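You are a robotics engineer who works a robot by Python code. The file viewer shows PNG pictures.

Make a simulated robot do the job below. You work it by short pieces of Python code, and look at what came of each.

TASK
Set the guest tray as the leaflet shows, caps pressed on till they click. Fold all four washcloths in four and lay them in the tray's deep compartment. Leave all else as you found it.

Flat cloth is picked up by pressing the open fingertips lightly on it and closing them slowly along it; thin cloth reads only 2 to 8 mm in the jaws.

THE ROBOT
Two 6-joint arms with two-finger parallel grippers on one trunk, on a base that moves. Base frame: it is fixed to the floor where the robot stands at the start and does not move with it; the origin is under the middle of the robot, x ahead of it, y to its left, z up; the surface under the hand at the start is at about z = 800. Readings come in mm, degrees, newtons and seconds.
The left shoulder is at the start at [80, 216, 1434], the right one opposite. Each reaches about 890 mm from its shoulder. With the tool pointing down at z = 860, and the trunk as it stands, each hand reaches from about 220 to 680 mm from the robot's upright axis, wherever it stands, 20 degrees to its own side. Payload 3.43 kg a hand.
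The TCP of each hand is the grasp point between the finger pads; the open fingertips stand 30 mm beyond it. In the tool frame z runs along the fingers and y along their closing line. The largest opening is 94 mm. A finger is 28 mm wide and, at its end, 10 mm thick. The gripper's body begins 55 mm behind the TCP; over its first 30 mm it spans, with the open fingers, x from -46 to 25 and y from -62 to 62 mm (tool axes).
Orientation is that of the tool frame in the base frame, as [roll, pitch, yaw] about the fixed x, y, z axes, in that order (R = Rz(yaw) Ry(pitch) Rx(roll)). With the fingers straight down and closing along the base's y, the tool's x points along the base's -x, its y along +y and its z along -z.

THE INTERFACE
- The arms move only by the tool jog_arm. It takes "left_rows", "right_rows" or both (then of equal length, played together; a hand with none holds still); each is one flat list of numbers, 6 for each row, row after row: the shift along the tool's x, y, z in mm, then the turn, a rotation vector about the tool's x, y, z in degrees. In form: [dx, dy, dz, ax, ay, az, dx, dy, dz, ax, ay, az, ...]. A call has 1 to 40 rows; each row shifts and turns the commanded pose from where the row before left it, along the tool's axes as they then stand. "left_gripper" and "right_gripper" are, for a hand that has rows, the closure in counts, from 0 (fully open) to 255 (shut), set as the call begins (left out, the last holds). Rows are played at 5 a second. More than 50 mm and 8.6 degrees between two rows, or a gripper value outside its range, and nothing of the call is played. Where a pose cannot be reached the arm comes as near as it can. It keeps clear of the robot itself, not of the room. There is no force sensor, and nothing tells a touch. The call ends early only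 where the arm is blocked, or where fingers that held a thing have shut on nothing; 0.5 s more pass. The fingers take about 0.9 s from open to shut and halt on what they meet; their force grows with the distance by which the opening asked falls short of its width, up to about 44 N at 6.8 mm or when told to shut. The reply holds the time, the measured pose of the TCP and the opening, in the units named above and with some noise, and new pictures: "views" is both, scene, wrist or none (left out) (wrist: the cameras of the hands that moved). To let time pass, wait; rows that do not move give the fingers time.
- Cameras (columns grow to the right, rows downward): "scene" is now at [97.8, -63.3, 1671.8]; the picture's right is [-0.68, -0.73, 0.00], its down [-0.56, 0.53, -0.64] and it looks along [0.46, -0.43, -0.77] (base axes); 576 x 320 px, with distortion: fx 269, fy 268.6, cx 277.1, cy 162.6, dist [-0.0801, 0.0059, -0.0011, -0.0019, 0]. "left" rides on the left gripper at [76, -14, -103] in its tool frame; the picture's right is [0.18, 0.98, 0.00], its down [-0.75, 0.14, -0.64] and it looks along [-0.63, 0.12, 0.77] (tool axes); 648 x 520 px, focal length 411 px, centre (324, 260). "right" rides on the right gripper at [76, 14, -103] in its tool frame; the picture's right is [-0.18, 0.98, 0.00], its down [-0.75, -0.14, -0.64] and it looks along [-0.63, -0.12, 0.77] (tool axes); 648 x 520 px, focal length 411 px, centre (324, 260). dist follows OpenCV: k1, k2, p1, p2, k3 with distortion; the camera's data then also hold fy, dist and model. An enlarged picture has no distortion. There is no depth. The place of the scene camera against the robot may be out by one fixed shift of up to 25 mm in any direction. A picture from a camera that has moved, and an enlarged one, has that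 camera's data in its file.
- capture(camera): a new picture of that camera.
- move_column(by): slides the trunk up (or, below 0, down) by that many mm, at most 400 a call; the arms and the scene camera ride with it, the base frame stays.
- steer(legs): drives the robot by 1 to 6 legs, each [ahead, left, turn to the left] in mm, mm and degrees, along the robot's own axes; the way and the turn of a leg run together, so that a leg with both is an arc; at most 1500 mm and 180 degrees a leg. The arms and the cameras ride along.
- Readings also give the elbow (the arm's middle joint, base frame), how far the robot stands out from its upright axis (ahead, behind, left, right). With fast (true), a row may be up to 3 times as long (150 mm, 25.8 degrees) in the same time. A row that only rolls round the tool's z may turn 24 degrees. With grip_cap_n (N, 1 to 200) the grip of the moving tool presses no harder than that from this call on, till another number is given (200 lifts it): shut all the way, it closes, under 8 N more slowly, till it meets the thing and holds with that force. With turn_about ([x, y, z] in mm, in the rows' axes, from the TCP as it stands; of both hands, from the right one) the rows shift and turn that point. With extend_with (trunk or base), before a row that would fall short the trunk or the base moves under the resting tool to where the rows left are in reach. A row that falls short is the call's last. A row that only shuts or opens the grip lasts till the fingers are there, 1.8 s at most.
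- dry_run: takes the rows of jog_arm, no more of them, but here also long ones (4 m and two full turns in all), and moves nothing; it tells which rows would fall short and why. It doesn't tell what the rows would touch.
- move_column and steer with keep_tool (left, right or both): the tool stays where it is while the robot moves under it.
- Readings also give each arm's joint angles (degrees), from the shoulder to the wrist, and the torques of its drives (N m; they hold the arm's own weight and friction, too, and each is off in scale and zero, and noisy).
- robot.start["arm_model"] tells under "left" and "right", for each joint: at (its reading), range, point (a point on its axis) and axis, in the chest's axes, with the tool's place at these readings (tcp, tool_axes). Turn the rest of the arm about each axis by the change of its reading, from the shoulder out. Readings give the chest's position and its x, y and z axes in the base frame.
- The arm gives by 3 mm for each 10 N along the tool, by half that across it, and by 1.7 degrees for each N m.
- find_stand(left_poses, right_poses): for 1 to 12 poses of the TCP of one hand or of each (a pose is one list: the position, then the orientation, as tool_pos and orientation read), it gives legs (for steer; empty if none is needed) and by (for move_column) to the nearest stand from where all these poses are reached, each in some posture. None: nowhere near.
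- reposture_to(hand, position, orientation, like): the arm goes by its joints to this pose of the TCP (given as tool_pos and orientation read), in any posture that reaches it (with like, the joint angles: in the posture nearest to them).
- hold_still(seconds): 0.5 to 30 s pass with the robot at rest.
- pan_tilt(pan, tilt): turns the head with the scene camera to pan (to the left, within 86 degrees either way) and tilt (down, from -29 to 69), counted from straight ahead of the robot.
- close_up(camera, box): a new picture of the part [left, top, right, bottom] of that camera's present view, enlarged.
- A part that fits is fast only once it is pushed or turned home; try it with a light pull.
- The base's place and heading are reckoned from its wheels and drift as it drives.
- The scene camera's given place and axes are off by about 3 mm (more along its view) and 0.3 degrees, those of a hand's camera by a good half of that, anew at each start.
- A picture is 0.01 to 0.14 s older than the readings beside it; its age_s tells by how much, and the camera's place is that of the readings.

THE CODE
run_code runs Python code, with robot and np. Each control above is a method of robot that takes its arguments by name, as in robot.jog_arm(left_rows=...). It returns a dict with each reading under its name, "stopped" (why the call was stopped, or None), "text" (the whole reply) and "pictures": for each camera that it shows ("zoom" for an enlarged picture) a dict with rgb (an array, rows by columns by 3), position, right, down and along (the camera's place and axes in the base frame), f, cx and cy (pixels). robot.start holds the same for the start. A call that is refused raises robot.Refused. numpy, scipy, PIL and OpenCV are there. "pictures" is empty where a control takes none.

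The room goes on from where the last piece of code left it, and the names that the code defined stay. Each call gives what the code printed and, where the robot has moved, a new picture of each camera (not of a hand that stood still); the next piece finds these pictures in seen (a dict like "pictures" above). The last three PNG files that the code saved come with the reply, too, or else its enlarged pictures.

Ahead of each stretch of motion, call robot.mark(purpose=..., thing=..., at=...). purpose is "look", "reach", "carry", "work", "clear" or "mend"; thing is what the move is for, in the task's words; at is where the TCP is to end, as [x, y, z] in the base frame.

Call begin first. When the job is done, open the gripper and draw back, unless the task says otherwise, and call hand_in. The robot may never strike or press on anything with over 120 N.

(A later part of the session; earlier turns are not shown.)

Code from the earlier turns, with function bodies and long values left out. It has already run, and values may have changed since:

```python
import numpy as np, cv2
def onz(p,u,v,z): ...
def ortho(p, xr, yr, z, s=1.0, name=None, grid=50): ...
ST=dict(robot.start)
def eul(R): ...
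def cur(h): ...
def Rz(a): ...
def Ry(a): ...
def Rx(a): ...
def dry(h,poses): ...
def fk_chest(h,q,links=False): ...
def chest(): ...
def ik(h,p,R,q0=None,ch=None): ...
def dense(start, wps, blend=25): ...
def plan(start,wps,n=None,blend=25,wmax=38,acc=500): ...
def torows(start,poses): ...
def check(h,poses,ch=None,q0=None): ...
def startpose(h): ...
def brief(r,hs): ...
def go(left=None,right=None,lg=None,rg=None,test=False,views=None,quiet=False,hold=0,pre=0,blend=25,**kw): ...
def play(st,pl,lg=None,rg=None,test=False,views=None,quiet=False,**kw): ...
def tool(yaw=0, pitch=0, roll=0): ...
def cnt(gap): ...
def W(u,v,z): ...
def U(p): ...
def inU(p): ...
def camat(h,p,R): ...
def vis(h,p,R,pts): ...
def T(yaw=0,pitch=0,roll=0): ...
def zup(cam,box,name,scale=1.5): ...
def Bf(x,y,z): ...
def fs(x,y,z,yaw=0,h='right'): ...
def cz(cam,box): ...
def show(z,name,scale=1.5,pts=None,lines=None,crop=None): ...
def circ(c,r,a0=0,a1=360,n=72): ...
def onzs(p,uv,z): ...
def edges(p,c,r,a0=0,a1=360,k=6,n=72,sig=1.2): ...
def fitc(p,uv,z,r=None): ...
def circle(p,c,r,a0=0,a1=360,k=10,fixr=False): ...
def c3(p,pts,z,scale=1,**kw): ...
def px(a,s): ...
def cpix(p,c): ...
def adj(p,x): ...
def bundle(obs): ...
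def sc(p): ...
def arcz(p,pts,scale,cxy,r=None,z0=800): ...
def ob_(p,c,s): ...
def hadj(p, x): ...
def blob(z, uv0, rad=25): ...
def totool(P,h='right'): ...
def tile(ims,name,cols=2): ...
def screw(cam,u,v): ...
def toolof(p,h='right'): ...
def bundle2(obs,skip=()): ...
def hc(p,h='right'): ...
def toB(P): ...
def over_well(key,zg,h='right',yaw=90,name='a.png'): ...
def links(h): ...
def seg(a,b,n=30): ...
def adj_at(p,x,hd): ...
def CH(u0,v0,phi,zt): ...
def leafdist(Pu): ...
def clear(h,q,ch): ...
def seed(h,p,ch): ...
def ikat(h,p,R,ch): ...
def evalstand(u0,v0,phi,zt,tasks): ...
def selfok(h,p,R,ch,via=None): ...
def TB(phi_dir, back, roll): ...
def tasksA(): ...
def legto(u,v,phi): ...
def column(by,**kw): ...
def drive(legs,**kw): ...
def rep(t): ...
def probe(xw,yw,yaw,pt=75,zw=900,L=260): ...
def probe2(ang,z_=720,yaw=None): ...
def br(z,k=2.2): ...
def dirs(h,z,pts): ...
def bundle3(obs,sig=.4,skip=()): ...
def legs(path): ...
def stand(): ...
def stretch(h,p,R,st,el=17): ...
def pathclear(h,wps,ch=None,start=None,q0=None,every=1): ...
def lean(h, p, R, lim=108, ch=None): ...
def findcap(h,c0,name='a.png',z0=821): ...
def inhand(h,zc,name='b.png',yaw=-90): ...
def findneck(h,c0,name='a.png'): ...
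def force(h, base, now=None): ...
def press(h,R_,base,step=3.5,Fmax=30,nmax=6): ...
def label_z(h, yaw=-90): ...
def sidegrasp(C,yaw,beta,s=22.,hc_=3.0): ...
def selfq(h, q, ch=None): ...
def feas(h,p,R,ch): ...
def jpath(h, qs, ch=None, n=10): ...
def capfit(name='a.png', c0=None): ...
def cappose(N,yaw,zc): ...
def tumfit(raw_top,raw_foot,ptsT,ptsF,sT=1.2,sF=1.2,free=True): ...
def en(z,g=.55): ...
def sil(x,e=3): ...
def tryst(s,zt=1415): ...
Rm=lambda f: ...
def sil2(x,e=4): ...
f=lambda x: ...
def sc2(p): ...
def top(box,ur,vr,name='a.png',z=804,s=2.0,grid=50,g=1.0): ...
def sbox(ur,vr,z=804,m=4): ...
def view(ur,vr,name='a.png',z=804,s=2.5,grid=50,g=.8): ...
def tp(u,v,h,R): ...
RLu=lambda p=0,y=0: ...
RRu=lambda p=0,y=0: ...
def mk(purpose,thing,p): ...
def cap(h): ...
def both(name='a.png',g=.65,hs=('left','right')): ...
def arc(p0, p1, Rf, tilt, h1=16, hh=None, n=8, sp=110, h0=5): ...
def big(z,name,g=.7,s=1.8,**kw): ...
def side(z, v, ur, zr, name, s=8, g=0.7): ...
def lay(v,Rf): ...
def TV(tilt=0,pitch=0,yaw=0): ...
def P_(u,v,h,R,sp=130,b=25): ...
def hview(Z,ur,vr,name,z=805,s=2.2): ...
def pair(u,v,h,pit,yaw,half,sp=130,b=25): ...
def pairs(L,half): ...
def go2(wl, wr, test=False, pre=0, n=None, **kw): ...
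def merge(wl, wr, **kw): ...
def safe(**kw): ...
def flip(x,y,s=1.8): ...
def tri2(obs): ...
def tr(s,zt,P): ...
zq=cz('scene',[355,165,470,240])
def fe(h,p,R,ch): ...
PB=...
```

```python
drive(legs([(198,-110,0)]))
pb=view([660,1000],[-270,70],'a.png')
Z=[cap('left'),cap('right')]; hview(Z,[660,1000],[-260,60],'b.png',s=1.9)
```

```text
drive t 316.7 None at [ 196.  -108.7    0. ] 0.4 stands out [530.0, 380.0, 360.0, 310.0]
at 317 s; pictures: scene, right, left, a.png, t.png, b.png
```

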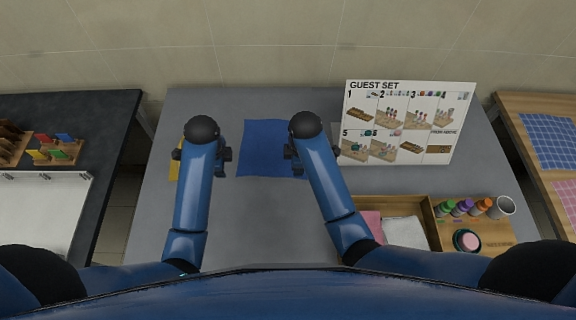

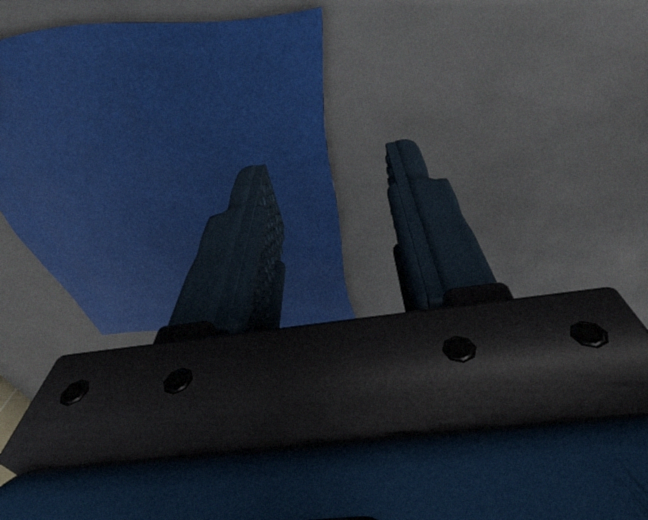

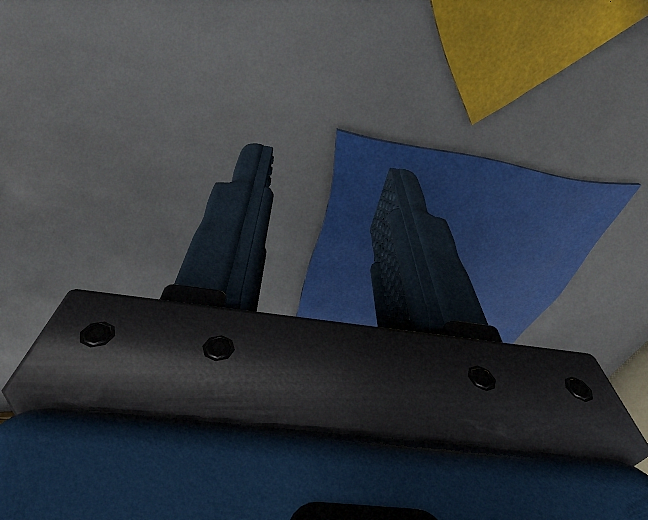

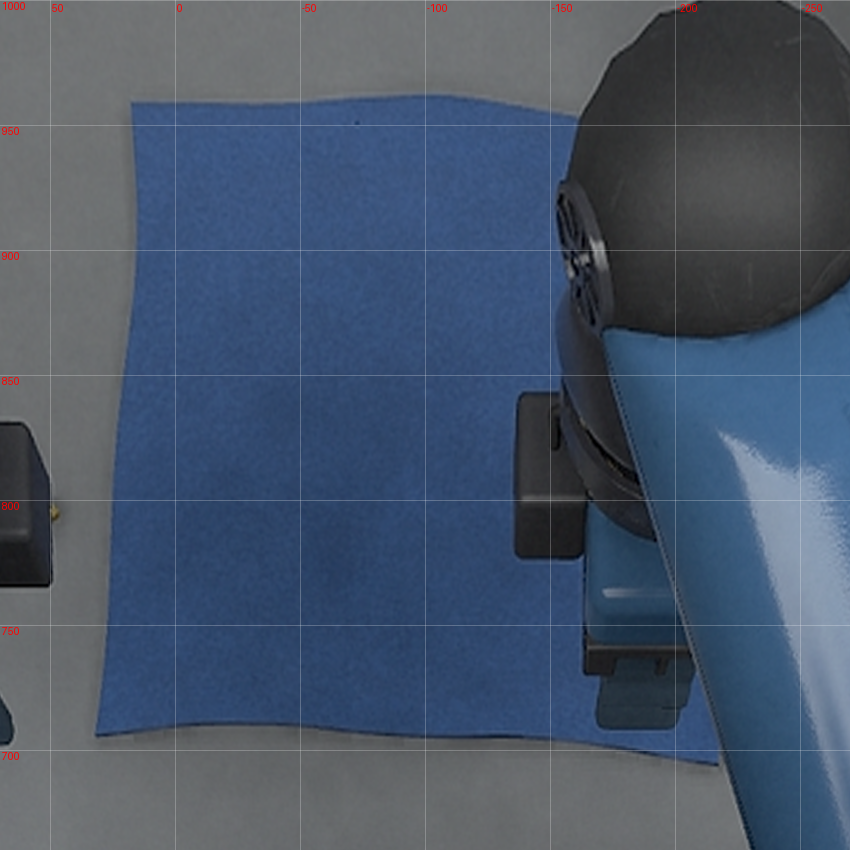

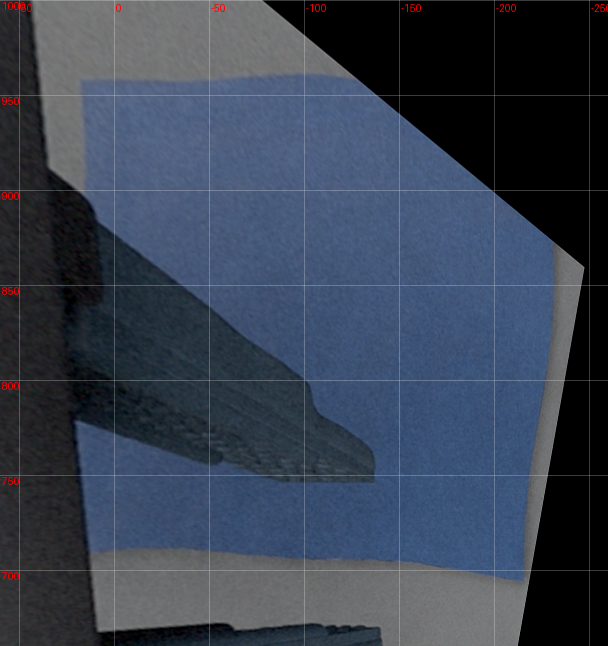

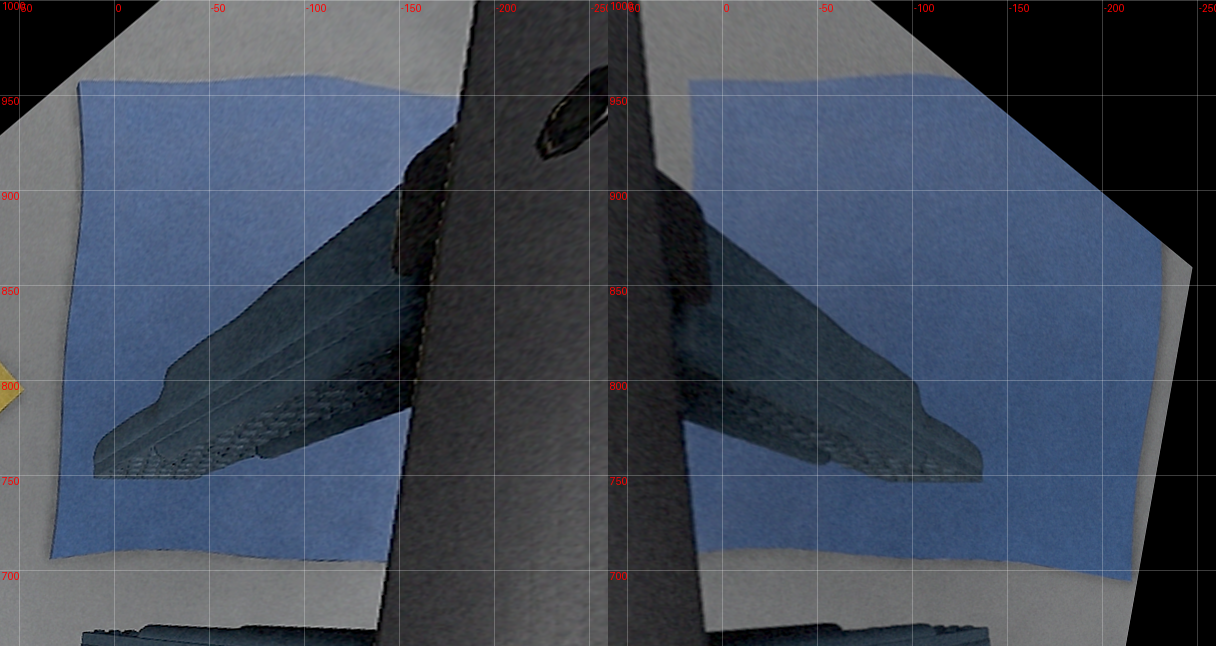

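```python
zq=sc2(cz('scene',[320,65,420,175])); big(zq,'a.png',.8,1.8,lines=[np.array([W(751+152*t,-318,803+265*t) for t in np.linspace(0,1,25)]),np.array([W(751+152*t,-331,803+265*t) for t in np.linspace(0,1,12)])])
```

```text
at 317 s; pictures: a.png
```

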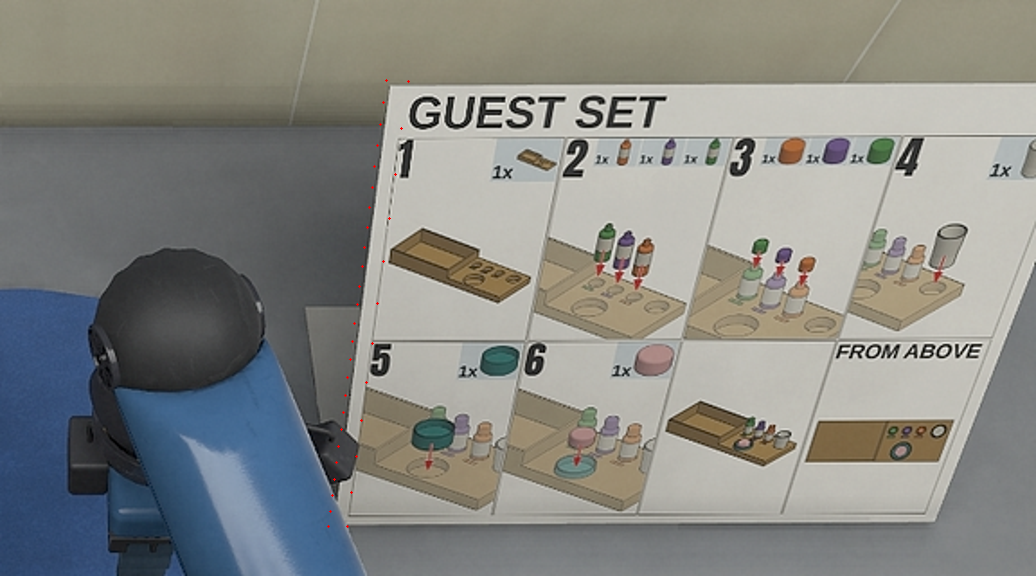

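```python
p,R=cur('right'); print(U(p))
for zz_ in (1025,1045,1060):
    X=onz(zq,358/1.8,455/1.8,zz_); print(zz_,U(X).round(),(R.T@(X-p)).round())
```

```text
[ 686.85428968 -173.71365736  936.3       ]
1025 [ 670. -283. 1025.] [110.   7. -90.]
1045 [ 658. -278. 1045.] [ 104.   18. -111.]
1060 [ 648. -274. 1060.] [ 100.   26. -127.]
at 317 s; pictures: none, as the robot has not moved
```

```python
A=(833.5,3); B=(823,-192); yw=-3
wl=[P_(826,6,45,RLu(2,yw),190,25),P_(*A,2,RLu(0,yw),60)]
wr=[P_(816,-190,45,RRu(2,yw),190,25),P_(*B,2,RRu(0,yw),60)]
if safe(left=wl,right=wr):
    mk('reach','blue washcloth',wr[-1][0])
    go(left=wl,right=wr,lg=cnt(40),rg=cnt(40))
    Z=both('a.png')
```

```text
t=319.2 stopped=None
 left: [799.3, -234.1, 833.0] [179.7, -0.2, 70.4] gap 40.0 q [-10.3, 44.3, 0.0, 25.5, -0.2, -69.6, -83.0]
   tq [-1.06, 23.06, 0.26, 4.41, 0.07, -0.36, 0.01] err [-0.3  1.1  2.8] [ 0.1 -0.3 -0. ]
 right: [734.1, -418.0, 833.0] [-179.7, -0.3, -109.5] gap 40.0 q [-14.1, 42.5, 0.0, 29.1, -0.4, -71.4, -72.5]
   tq [0.19, 24.95, -0.24, 4.53, 0.01, -0.05, 0.13] err [0.3 1.1 2.8] [-0.4 -0.2  0.1]
 left joints allow a turn about the tool's z of: [90.0, -250.0]
 right joints allow a turn about the tool's z of: [240.0, -100.0]
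 chest [155.2, -166.3, 1415.1]
at 319 s; pictures: scene, right, left, a.png
```

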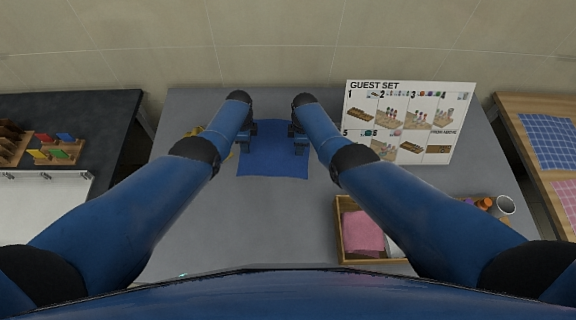

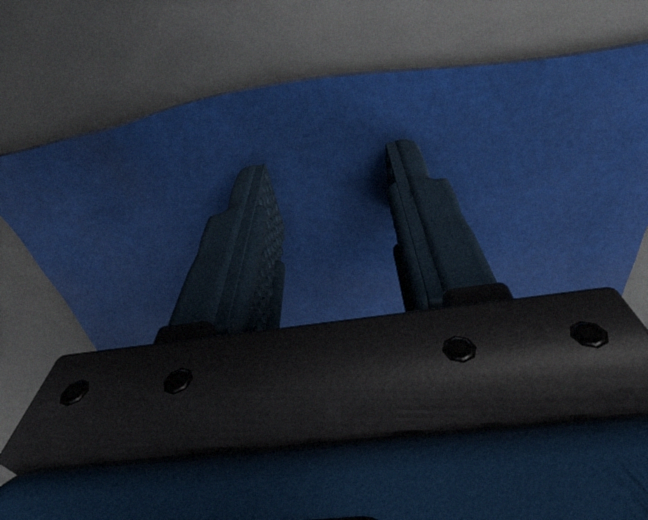

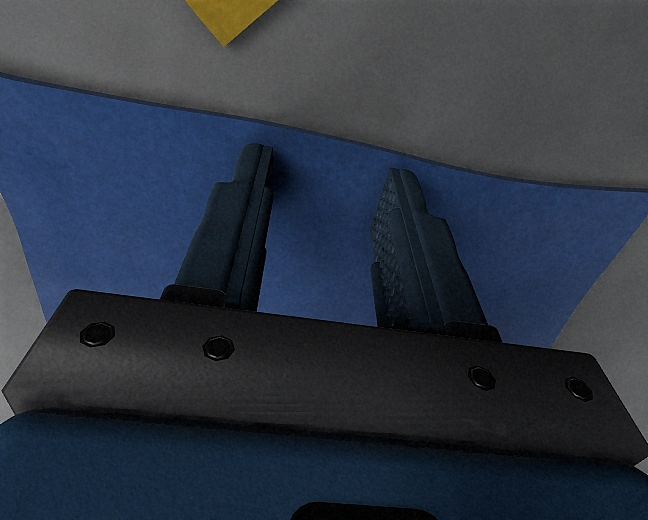

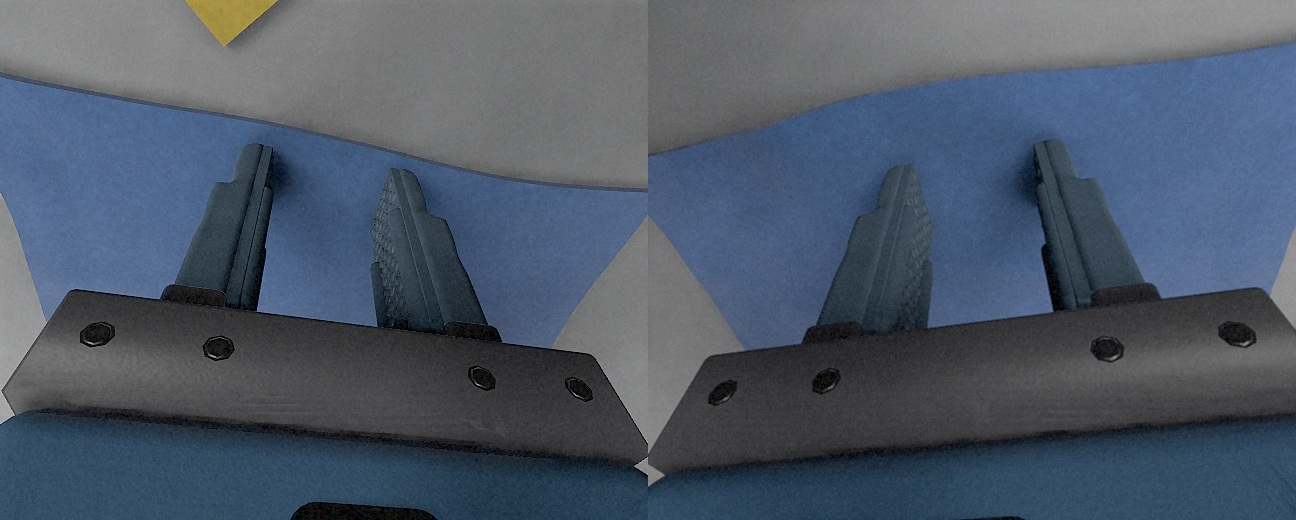

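```python
mk('work','blue washcloth',tp(660,-192,8,RRu(14)))
go(left=[],right=[],lg=255,rg=255,grip_cap_n=7.5,quiet=True); print(ST['left_finger_gap'],ST['right_finger_gap'])
Z=both('a.png')
half=np.hypot(A[0]-B[0],A[1]-B[1])/2; c=(np.array(A)+B)/2; y0=-np.degrees(np.arctan2(A[0]-B[0],A[1]-B[1]))
wl,wr=pairs([(*c,40,2,y0,100,15),(c[0]-6,c[1],146,8,y0,140,18),(785,c[1],128,12,-1,110,20),(718,c[1],62,16,0,110,30),(658,c[1],8,14,0,80)],half)
go2(wl,wr,test=True)
if 2<ST['left_finger_gap']<14 and 2<ST['right_finger_gap']<14:
    go2(wl,wr,pre=2,lg=255,rg=255,grip_cap_n=16)
    Z=both('b.png'); pw=view([600,860],[-270,70],'c.png')
```

```text
4.2 5.1
spacing 195.2502292983554 195.29477952502566
left: err 0.0 qmin [-17.  -2.   0.  33.  -4. -98. -83.] qmax [-10.  41.   0.  96.  -0. -74. -73.] elbow min z [ 311.    6. 1052.]
right: err 0.0 qmin [-23.  -1.   0.  36.  -5. -99. -73.] qmax [-14.  40.   0.  94.  -0. -75. -67.] elbow min z [ 205. -392. 1052.]
18 rows; every row is in reach
t=326.5 stopped=None
 left: [625.2, -181.8, 835.7] [165.7, 0.0, 73.4] gap 3.8 q [-17.0, -2.9, 0.0, 96.6, -4.1, -80.0, -73.2]
   tq [-0.37, 11.15, 0.41, 5.45, -0.34, -0.02, -0.03] err [-0.1  1.3  0.3] [-0.1 -0.3 -0. ]
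 right: [570.1, -369.0, 837.4] [-165.9, 0.1, -106.6] gap 4.2 q [-23.0, -0.8, 0.0, 94.7, -5.5, -80.8, -66.4]
   tq [0.51, 10.19, -0.07, 5.64, -0.07, -0.2, 0.05] err [0.6 1.3 2. ] [ 0.1 -0.1 -0. ]
 left joints allow a turn about the tool's z of: [100.0, -240.0]
 right joints allow a turn about the tool's z of: [230.0, -100.0]
 chest [157.1, -166.8, 1415.0]
at 327 s; pictures: scene, right, left, a.png, b.png, c.png
```

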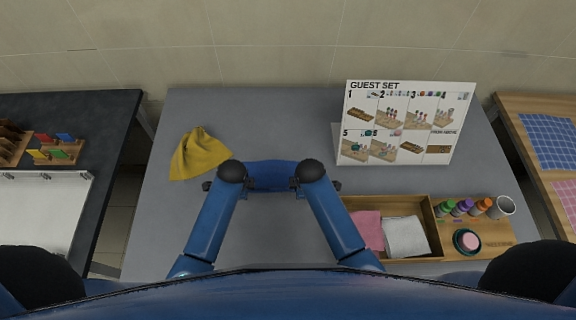

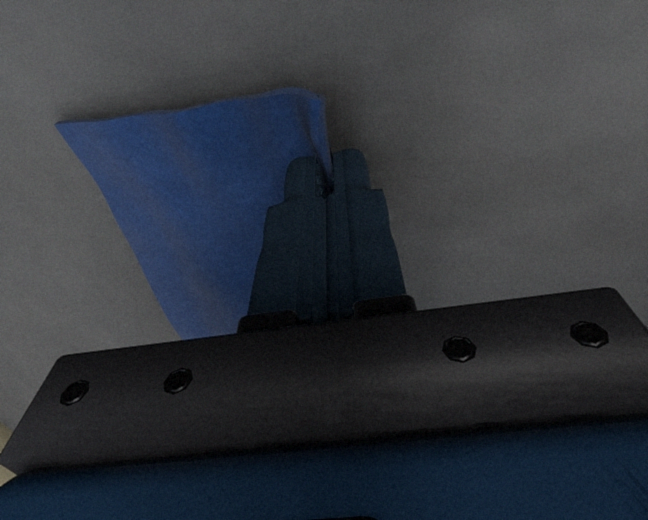

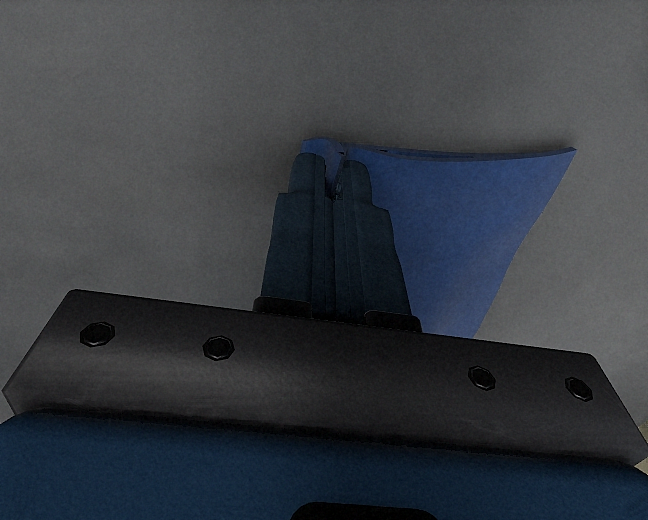

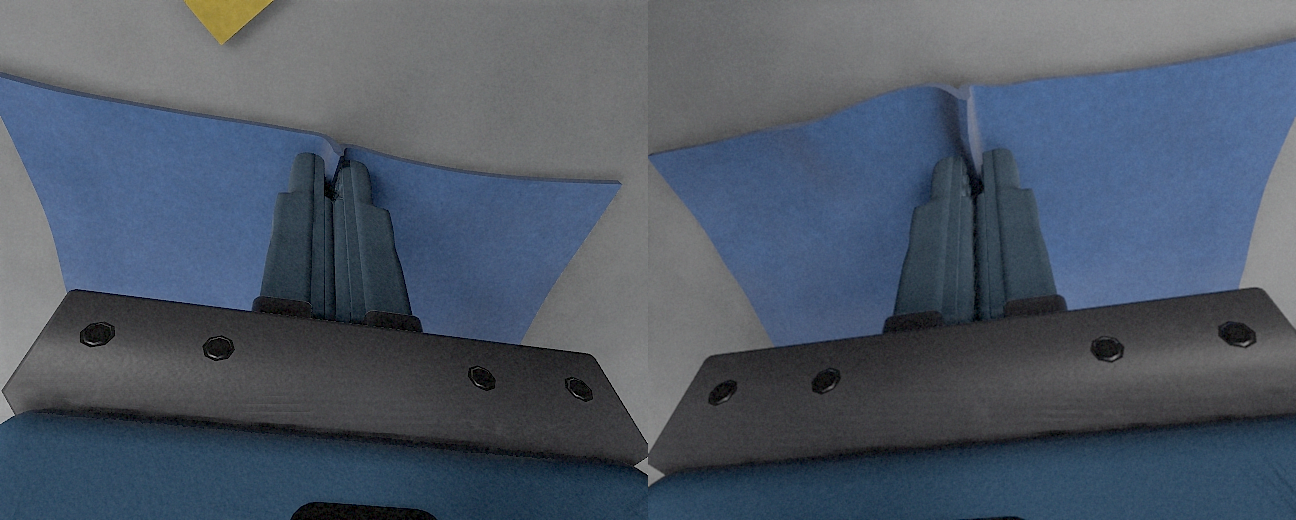

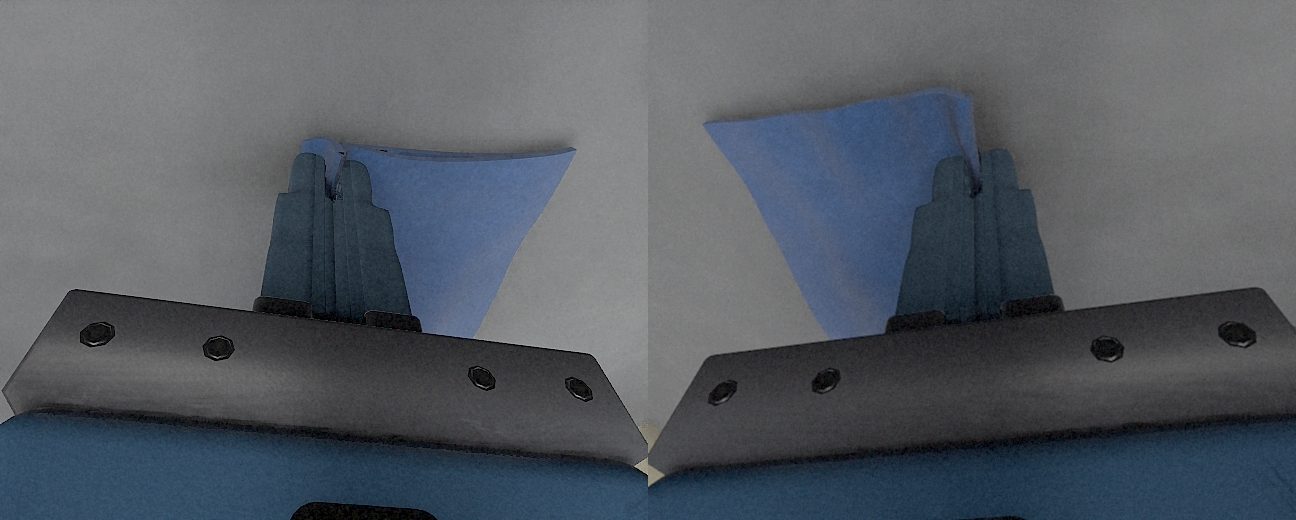

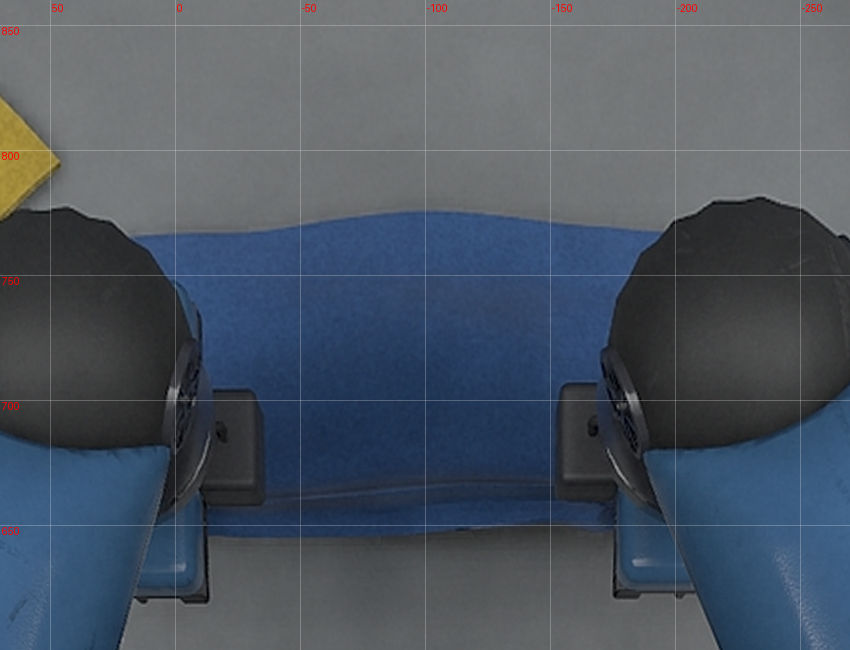

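```python
zq=hc(cz('left',[280,90,600,230]),'left'); big(zq,'a.png',.5,1.8)
zq2=hc(cz('right',[40,50,360,190])); big(zq2,'b.png',.5,1.8)
zs=cz('scene',[235,150,310,200]); big(zs,'c.png',.55,2)
```

```text
at 327 s; pictures: a.png, b.png, c.png
```

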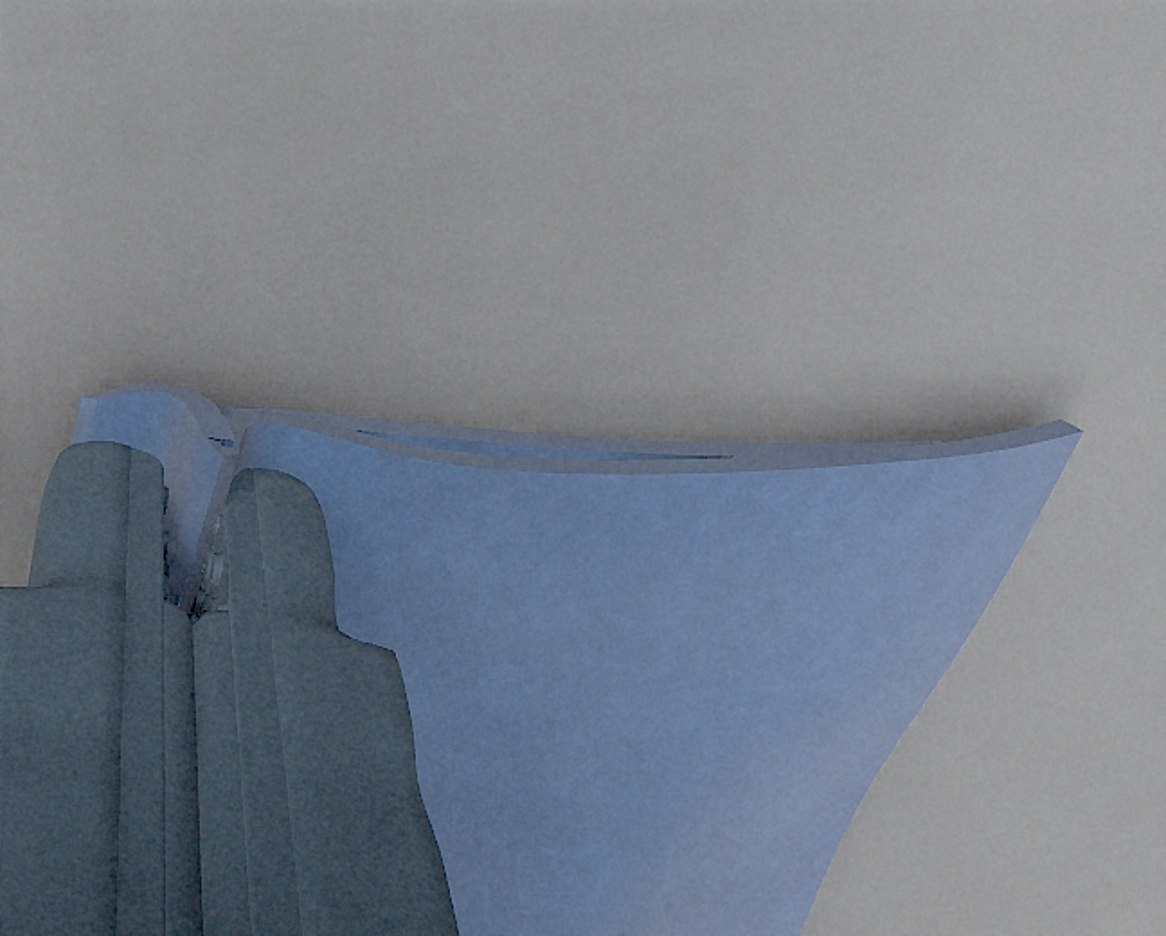

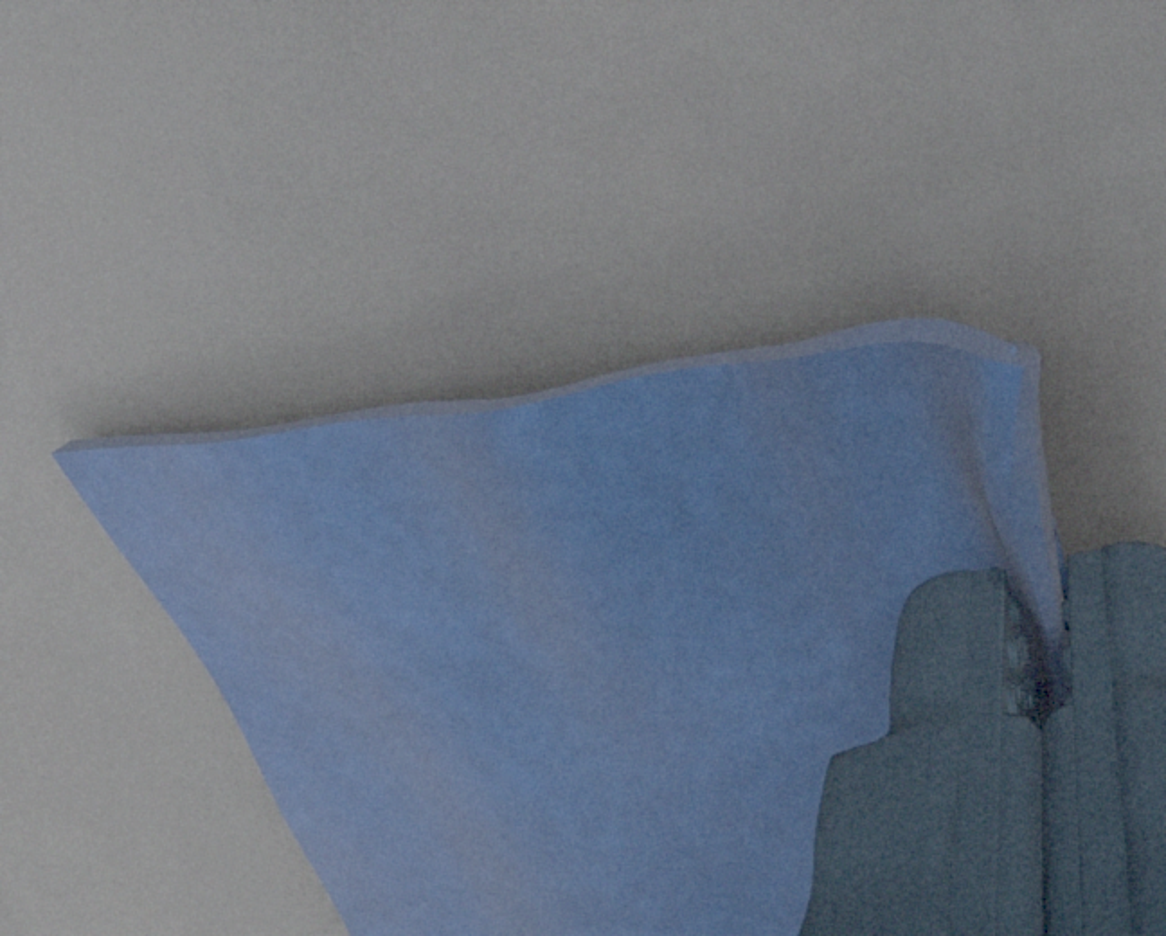

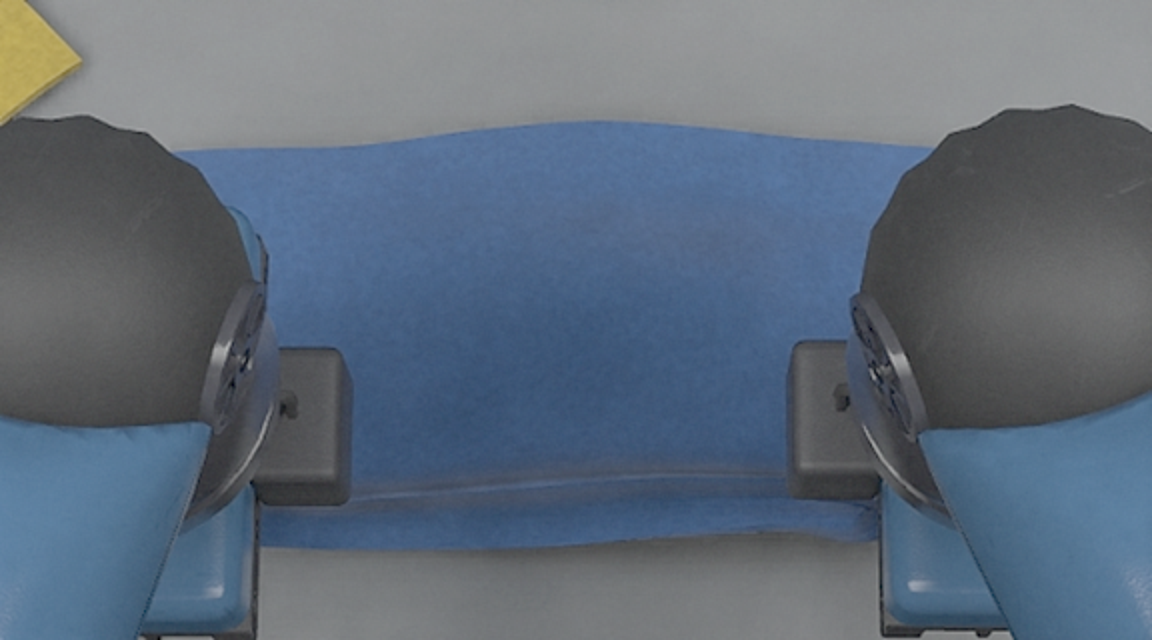

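```python
wl,wr=pairs([(652,c[1],50,12,0,110,20),(625,c[1],150,14,0,130)],half)
mk('mend','blue washcloth',wr[-1][0])
go2(wl,wr)
Z=both('b.png',.55); zs=cz('scene',[225,150,325,230]); big(zs,'c.png',.55,2)
```

```text
t=328.4 stopped=None
 left: [593.2, -172.7, 977.5] [166.0, -0.2, 73.2] gap 3.8 q [-18.9, -3.7, 0.0, 123.5, -4.7, -106.5, -73.6]
   tq [-0.29, 11.1, -0.14, 5.39, -0.37, 0.15, -0.02] err [-0.5  1.   0.1] [ 0.2 -0.1 -0.2]
 right: [537.7, -359.3, 977.9] [-166.1, 0.1, -106.6] gap 4.2 q [-25.3, -1.6, 0.0, 121.4, -6.2, -107.0, -66.8]
   tq [0.57, 11.86, -0.22, 6.45, -0.24, 0.17, 0.07] err [-0.2  1.5  0.5] [0.1 0.1 0. ]
 left joints allow a turn about the tool's z of: [90.0, -240.0]
 right joints allow a turn about the tool's z of: [230.0, -100.0]
 chest [157.3, -166.9, 1414.9]
at 329 s; pictures: scene, right, left, b.png, c.png
```

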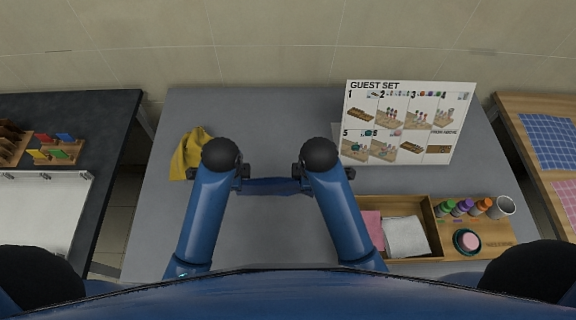

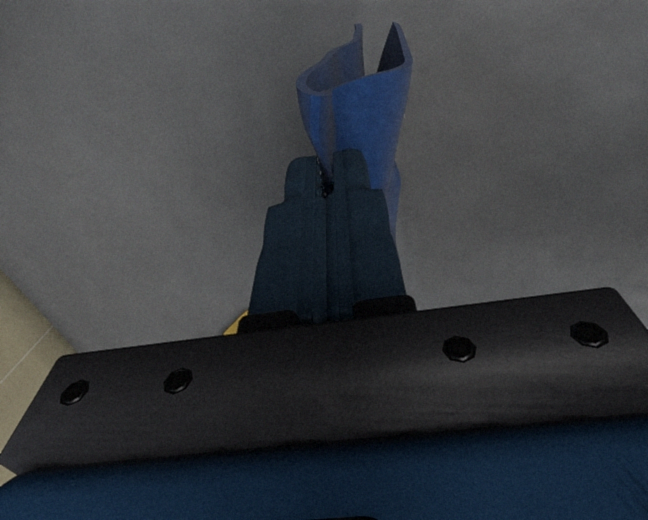

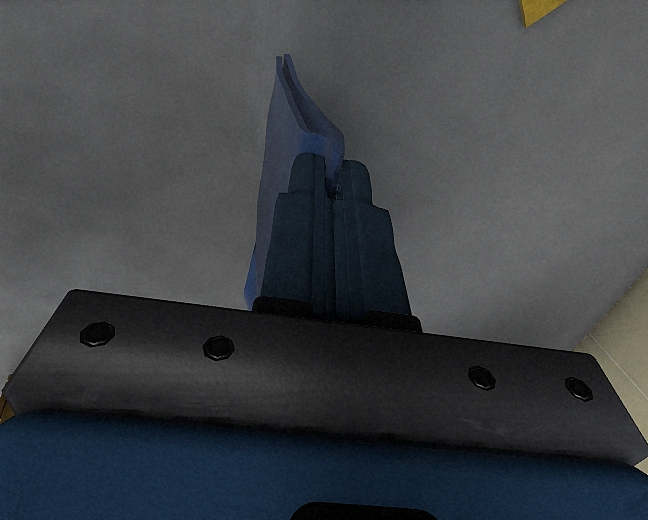

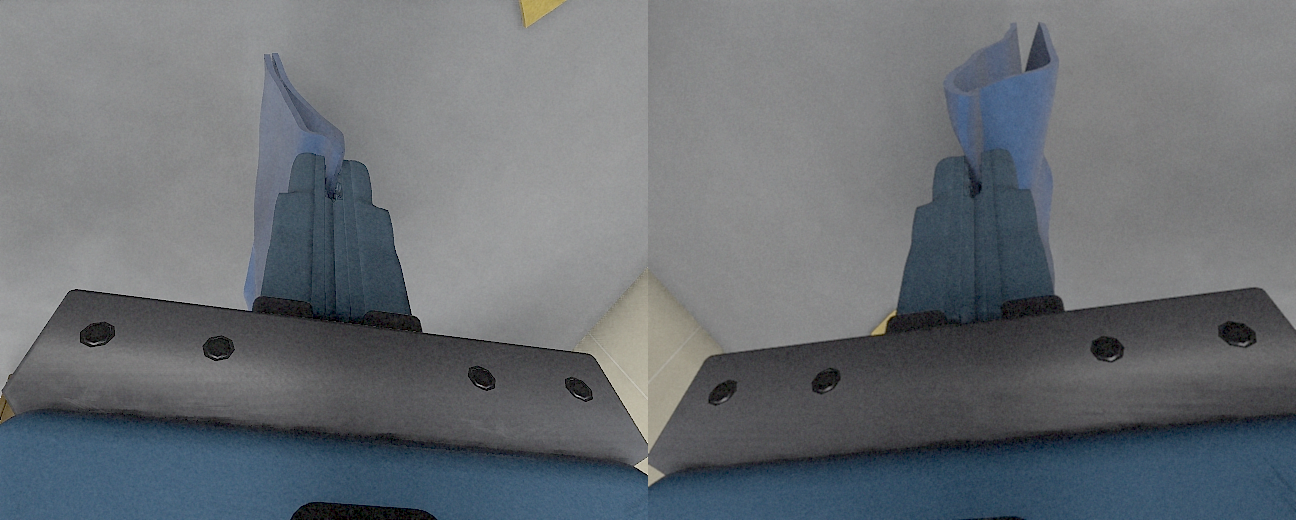

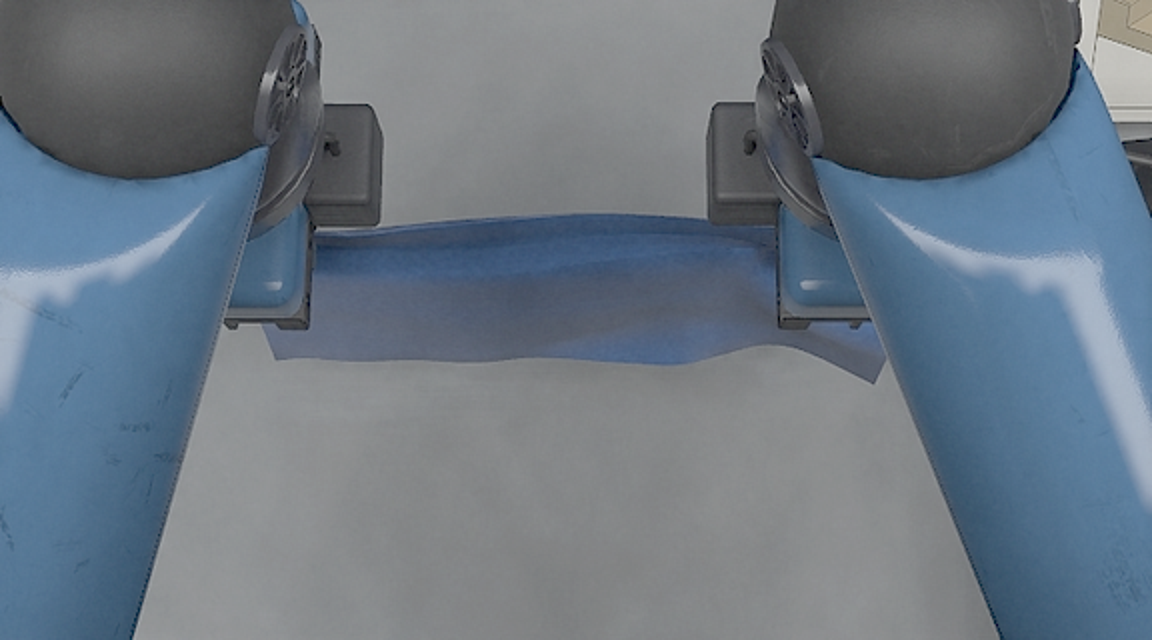

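```python
wl,wr=pairs([(632,c[1],116,10,0,90,12),(685,c[1],92,4,0,100,25),(740,c[1],48,-2,0,100,25),(785,c[1],9,-6,0,80)],half)
go2(wl,wr,test=True)
go2(wl,wr)
zq=hc(cz('left',[0,20,380,200]),'left'); big(zq,'a.png',.5,1.6)
zq2=hc(cz('right',[290,20,648,200])); big(zq2,'b.png',.5,1.6); pw=view([600,860],[-270,70],'c.png',g=.6)
```

```text
spacing 195.28248769410936 195.2824876946473
left: err 0.0 qmin [ -18.   -3.    0.   44.   -4. -106.  -80.] qmax [-11.  35.   0. 121.   1. -85. -73.] elbow min z [ 308.    8. 1051.]
right: err 0.0 qmin [ -24.   -1.    0.   41.   -5. -106.  -76.] qmax [-14.  37.   0. 119.   2. -83. -67.] elbow min z [ 202. -392. 1052.]
13 rows; every row is in reach
t=333.2 stopped=None
 left: [756.2, -221.2, 837.4] [-174.2, 0.2, 73.5] gap 4.2 q [-10.6, 34.2, 0.0, 45.2, 1.2, -85.1, -79.8]
   tq [-0.96, 22.71, 0.88, 4.41, -0.34, -0.1, -0.03] err [0.3 0.9 0.3] [-0.2 -0.1  0.1]
 right: [700.5, -408.4, 837.5] [173.9, 0.0, -106.7] gap 4.5 q [-14.3, 36.5, 0.0, 41.1, 1.6, -83.5, -75.5]
   tq [0.79, 23.77, -0.24, 6.1, -0.01, 0.0, 0.08] err [0.4 0.8 0.4] [ 0.   0.1 -0.1]
 left joints allow a turn about the tool's z of: [90.0, -250.0]
 right joints allow a turn about the tool's z of: [240.0, -90.0]
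 chest [157.6, -167.0, 1415.0]
at 333 s; pictures: scene, right, left, a.png, b.png, c.png
```

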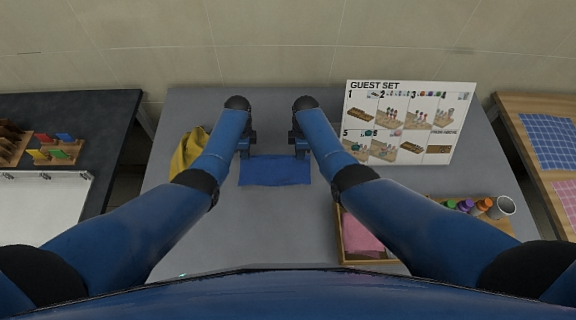

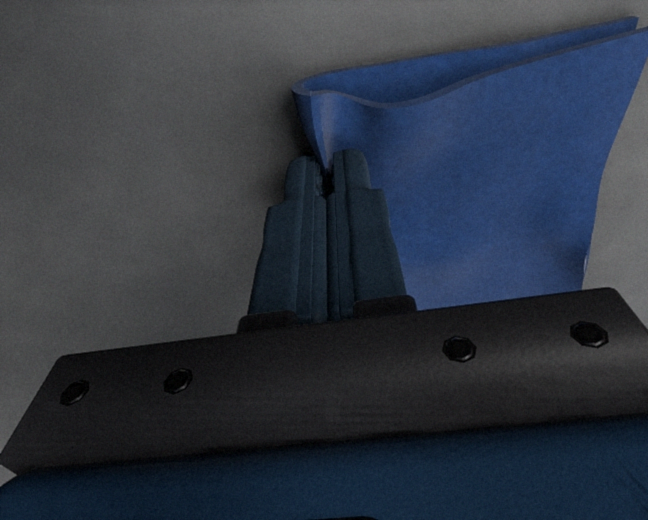

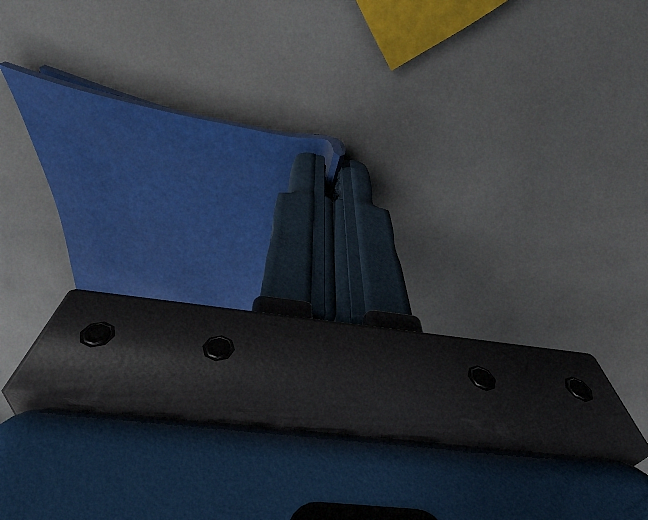

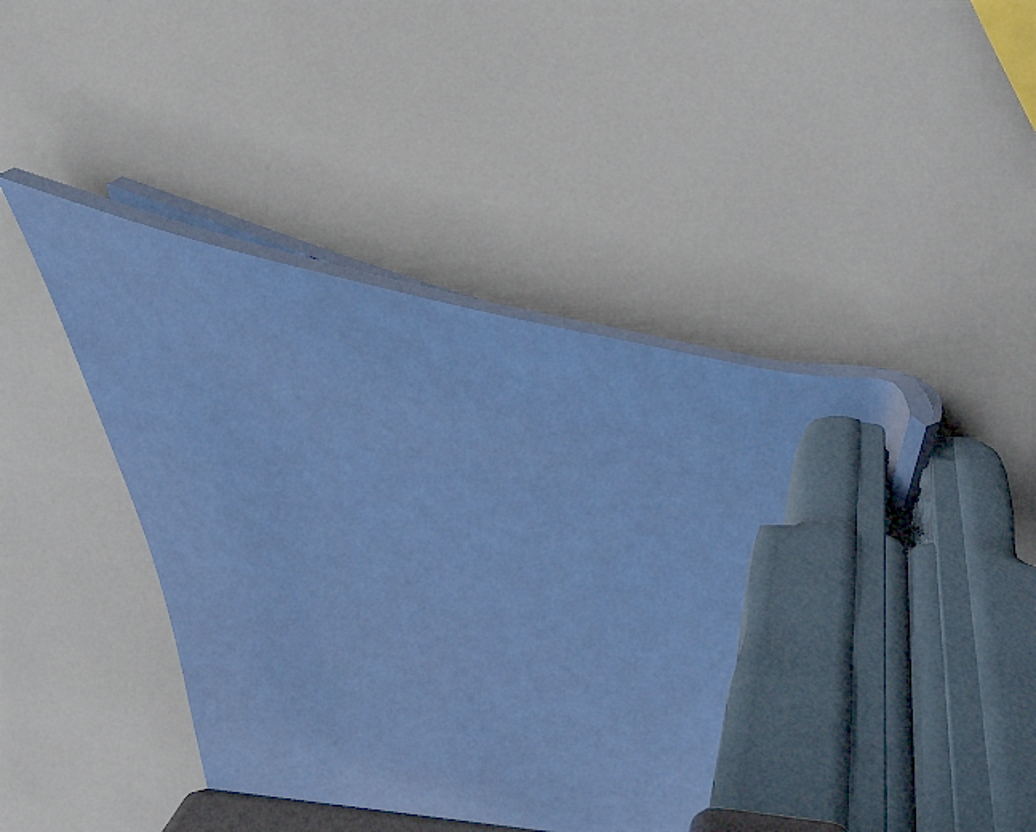

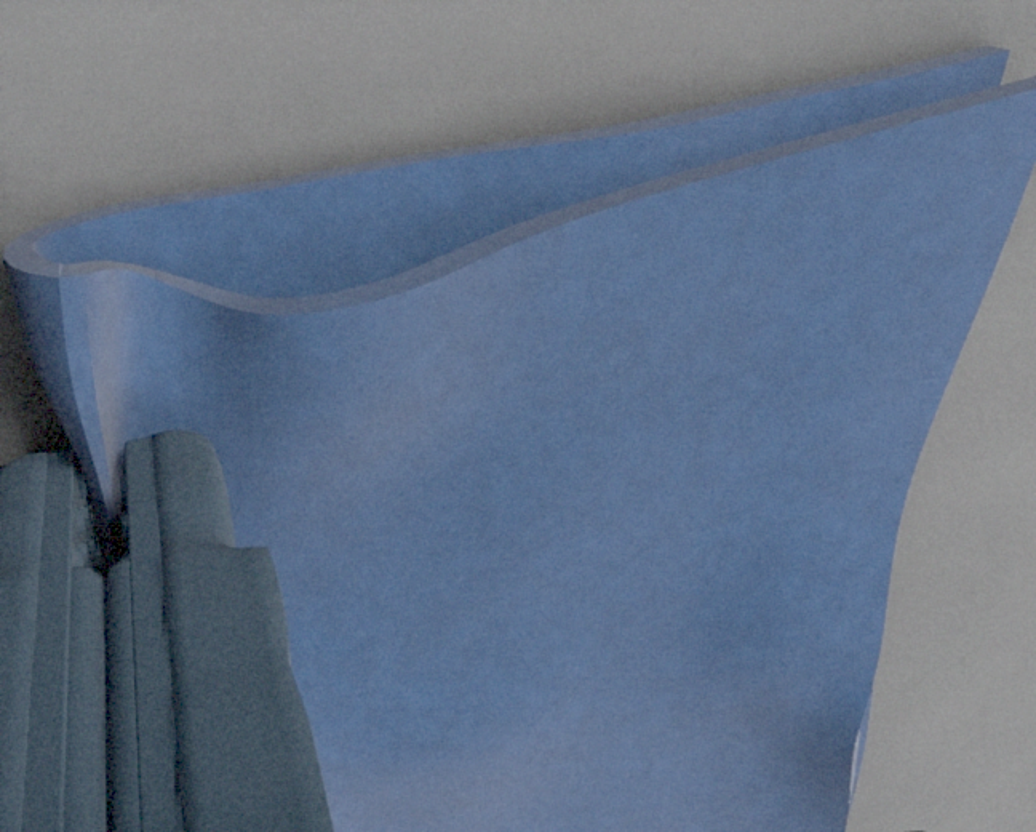

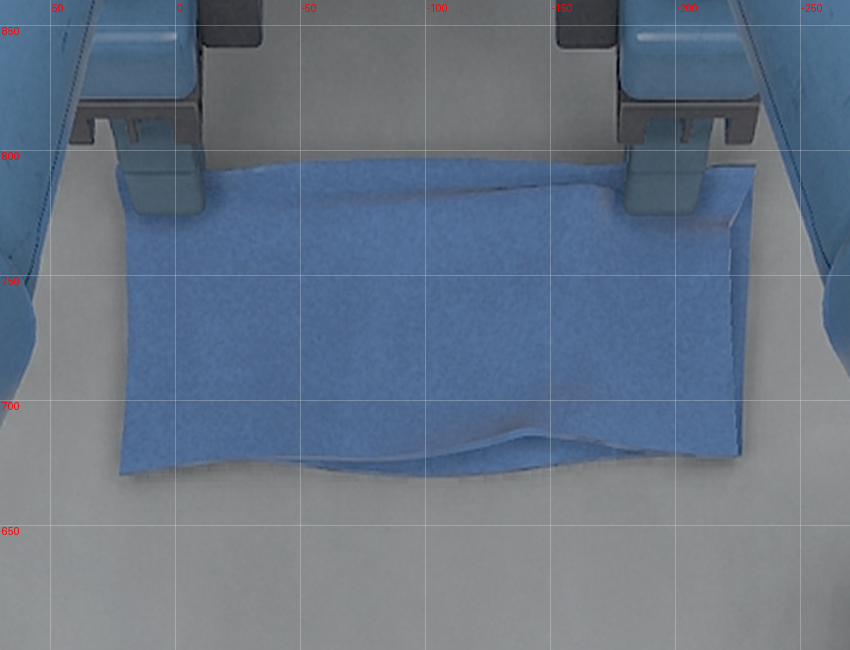

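```python
C=(734,-101.5); R0=TV(0,0,-0.5); vl,vr=c[1]+half,c[1]-half
mk('reach','blue washcloth',tp(*C,5,R0))
wl=[P_(789,vl,15,RLu(-6),25,2),P_(790,vl+4,55,RLu(-2),120,20),P_(700,215,105,RLu(5),200)]
wr=[P_(789,vr,15,RRu(-6),25,2),P_(787,vr+4,55,RRu(-2),120,20),P_(738,-112,50,T(8),200,20),P_(*C,24,R0,90,8),P_(*C,5,R0,50)]
merge(wl,wr,test=True)
merge(wl,wr,lg=cnt(40),rg=cnt(44),pre=1)
z1=cap('right'); q=dict(z1); q['rgb']=en(z1,.6); ortho(inU(q),[650,830],[-270,70],808,2.5,'b.png'); pw=view([640,840],[-270,70],g=.6)
```

```text
left: err 0.0 qmin [ -11.   11.    0.   44.   -0. -105. -105.] qmax [ 15.  35.   0.  98.   1. -85. -80.] elbow min z [ 401.   16. 1067.]
right: err 0.0 qmin [-26.  25.   0.  41.   0. -93. -76.] qmax [-14.  37.   0.  67.   2. -84.  27.] elbow min z [ 361. -368. 1104.]
19 rows; every row is in reach
t=338.2 stopped=None
 left: [729.2, 8.3, 933.5] [174.7, 0.1, 73.3] gap 40.0 q [15.7, 11.1, 0.0, 98.4, 1.6, -104.4, -105.7]
   tq [-1.24, 15.87, -0.36, 4.88, -0.02, 0.01, 0.06] err [-0.8  1.6  0.4] [-0.2 -0.3 -0.1]
 right: [675.0, -305.4, 835.5] [180.0, 0.1, 163.0] gap 44.5 q [-26.5, 27.0, 0.0, 57.3, 0.0, -84.2, 27.2]
   tq [-0.41, 21.03, -0.36, 4.88, 0.14, 0.12, 0.12] err [0.6 1.6 2.3] [-0.  -0.1  0.1]
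 left joints allow a turn about the tool's z of: [60.0, -270.0]
 right joints allow a turn about the tool's z of: [140.0, -200.0]
 chest [156.3, -166.8, 1415.0]
at 338 s; pictures: scene, right, left, b.png, a.png
```

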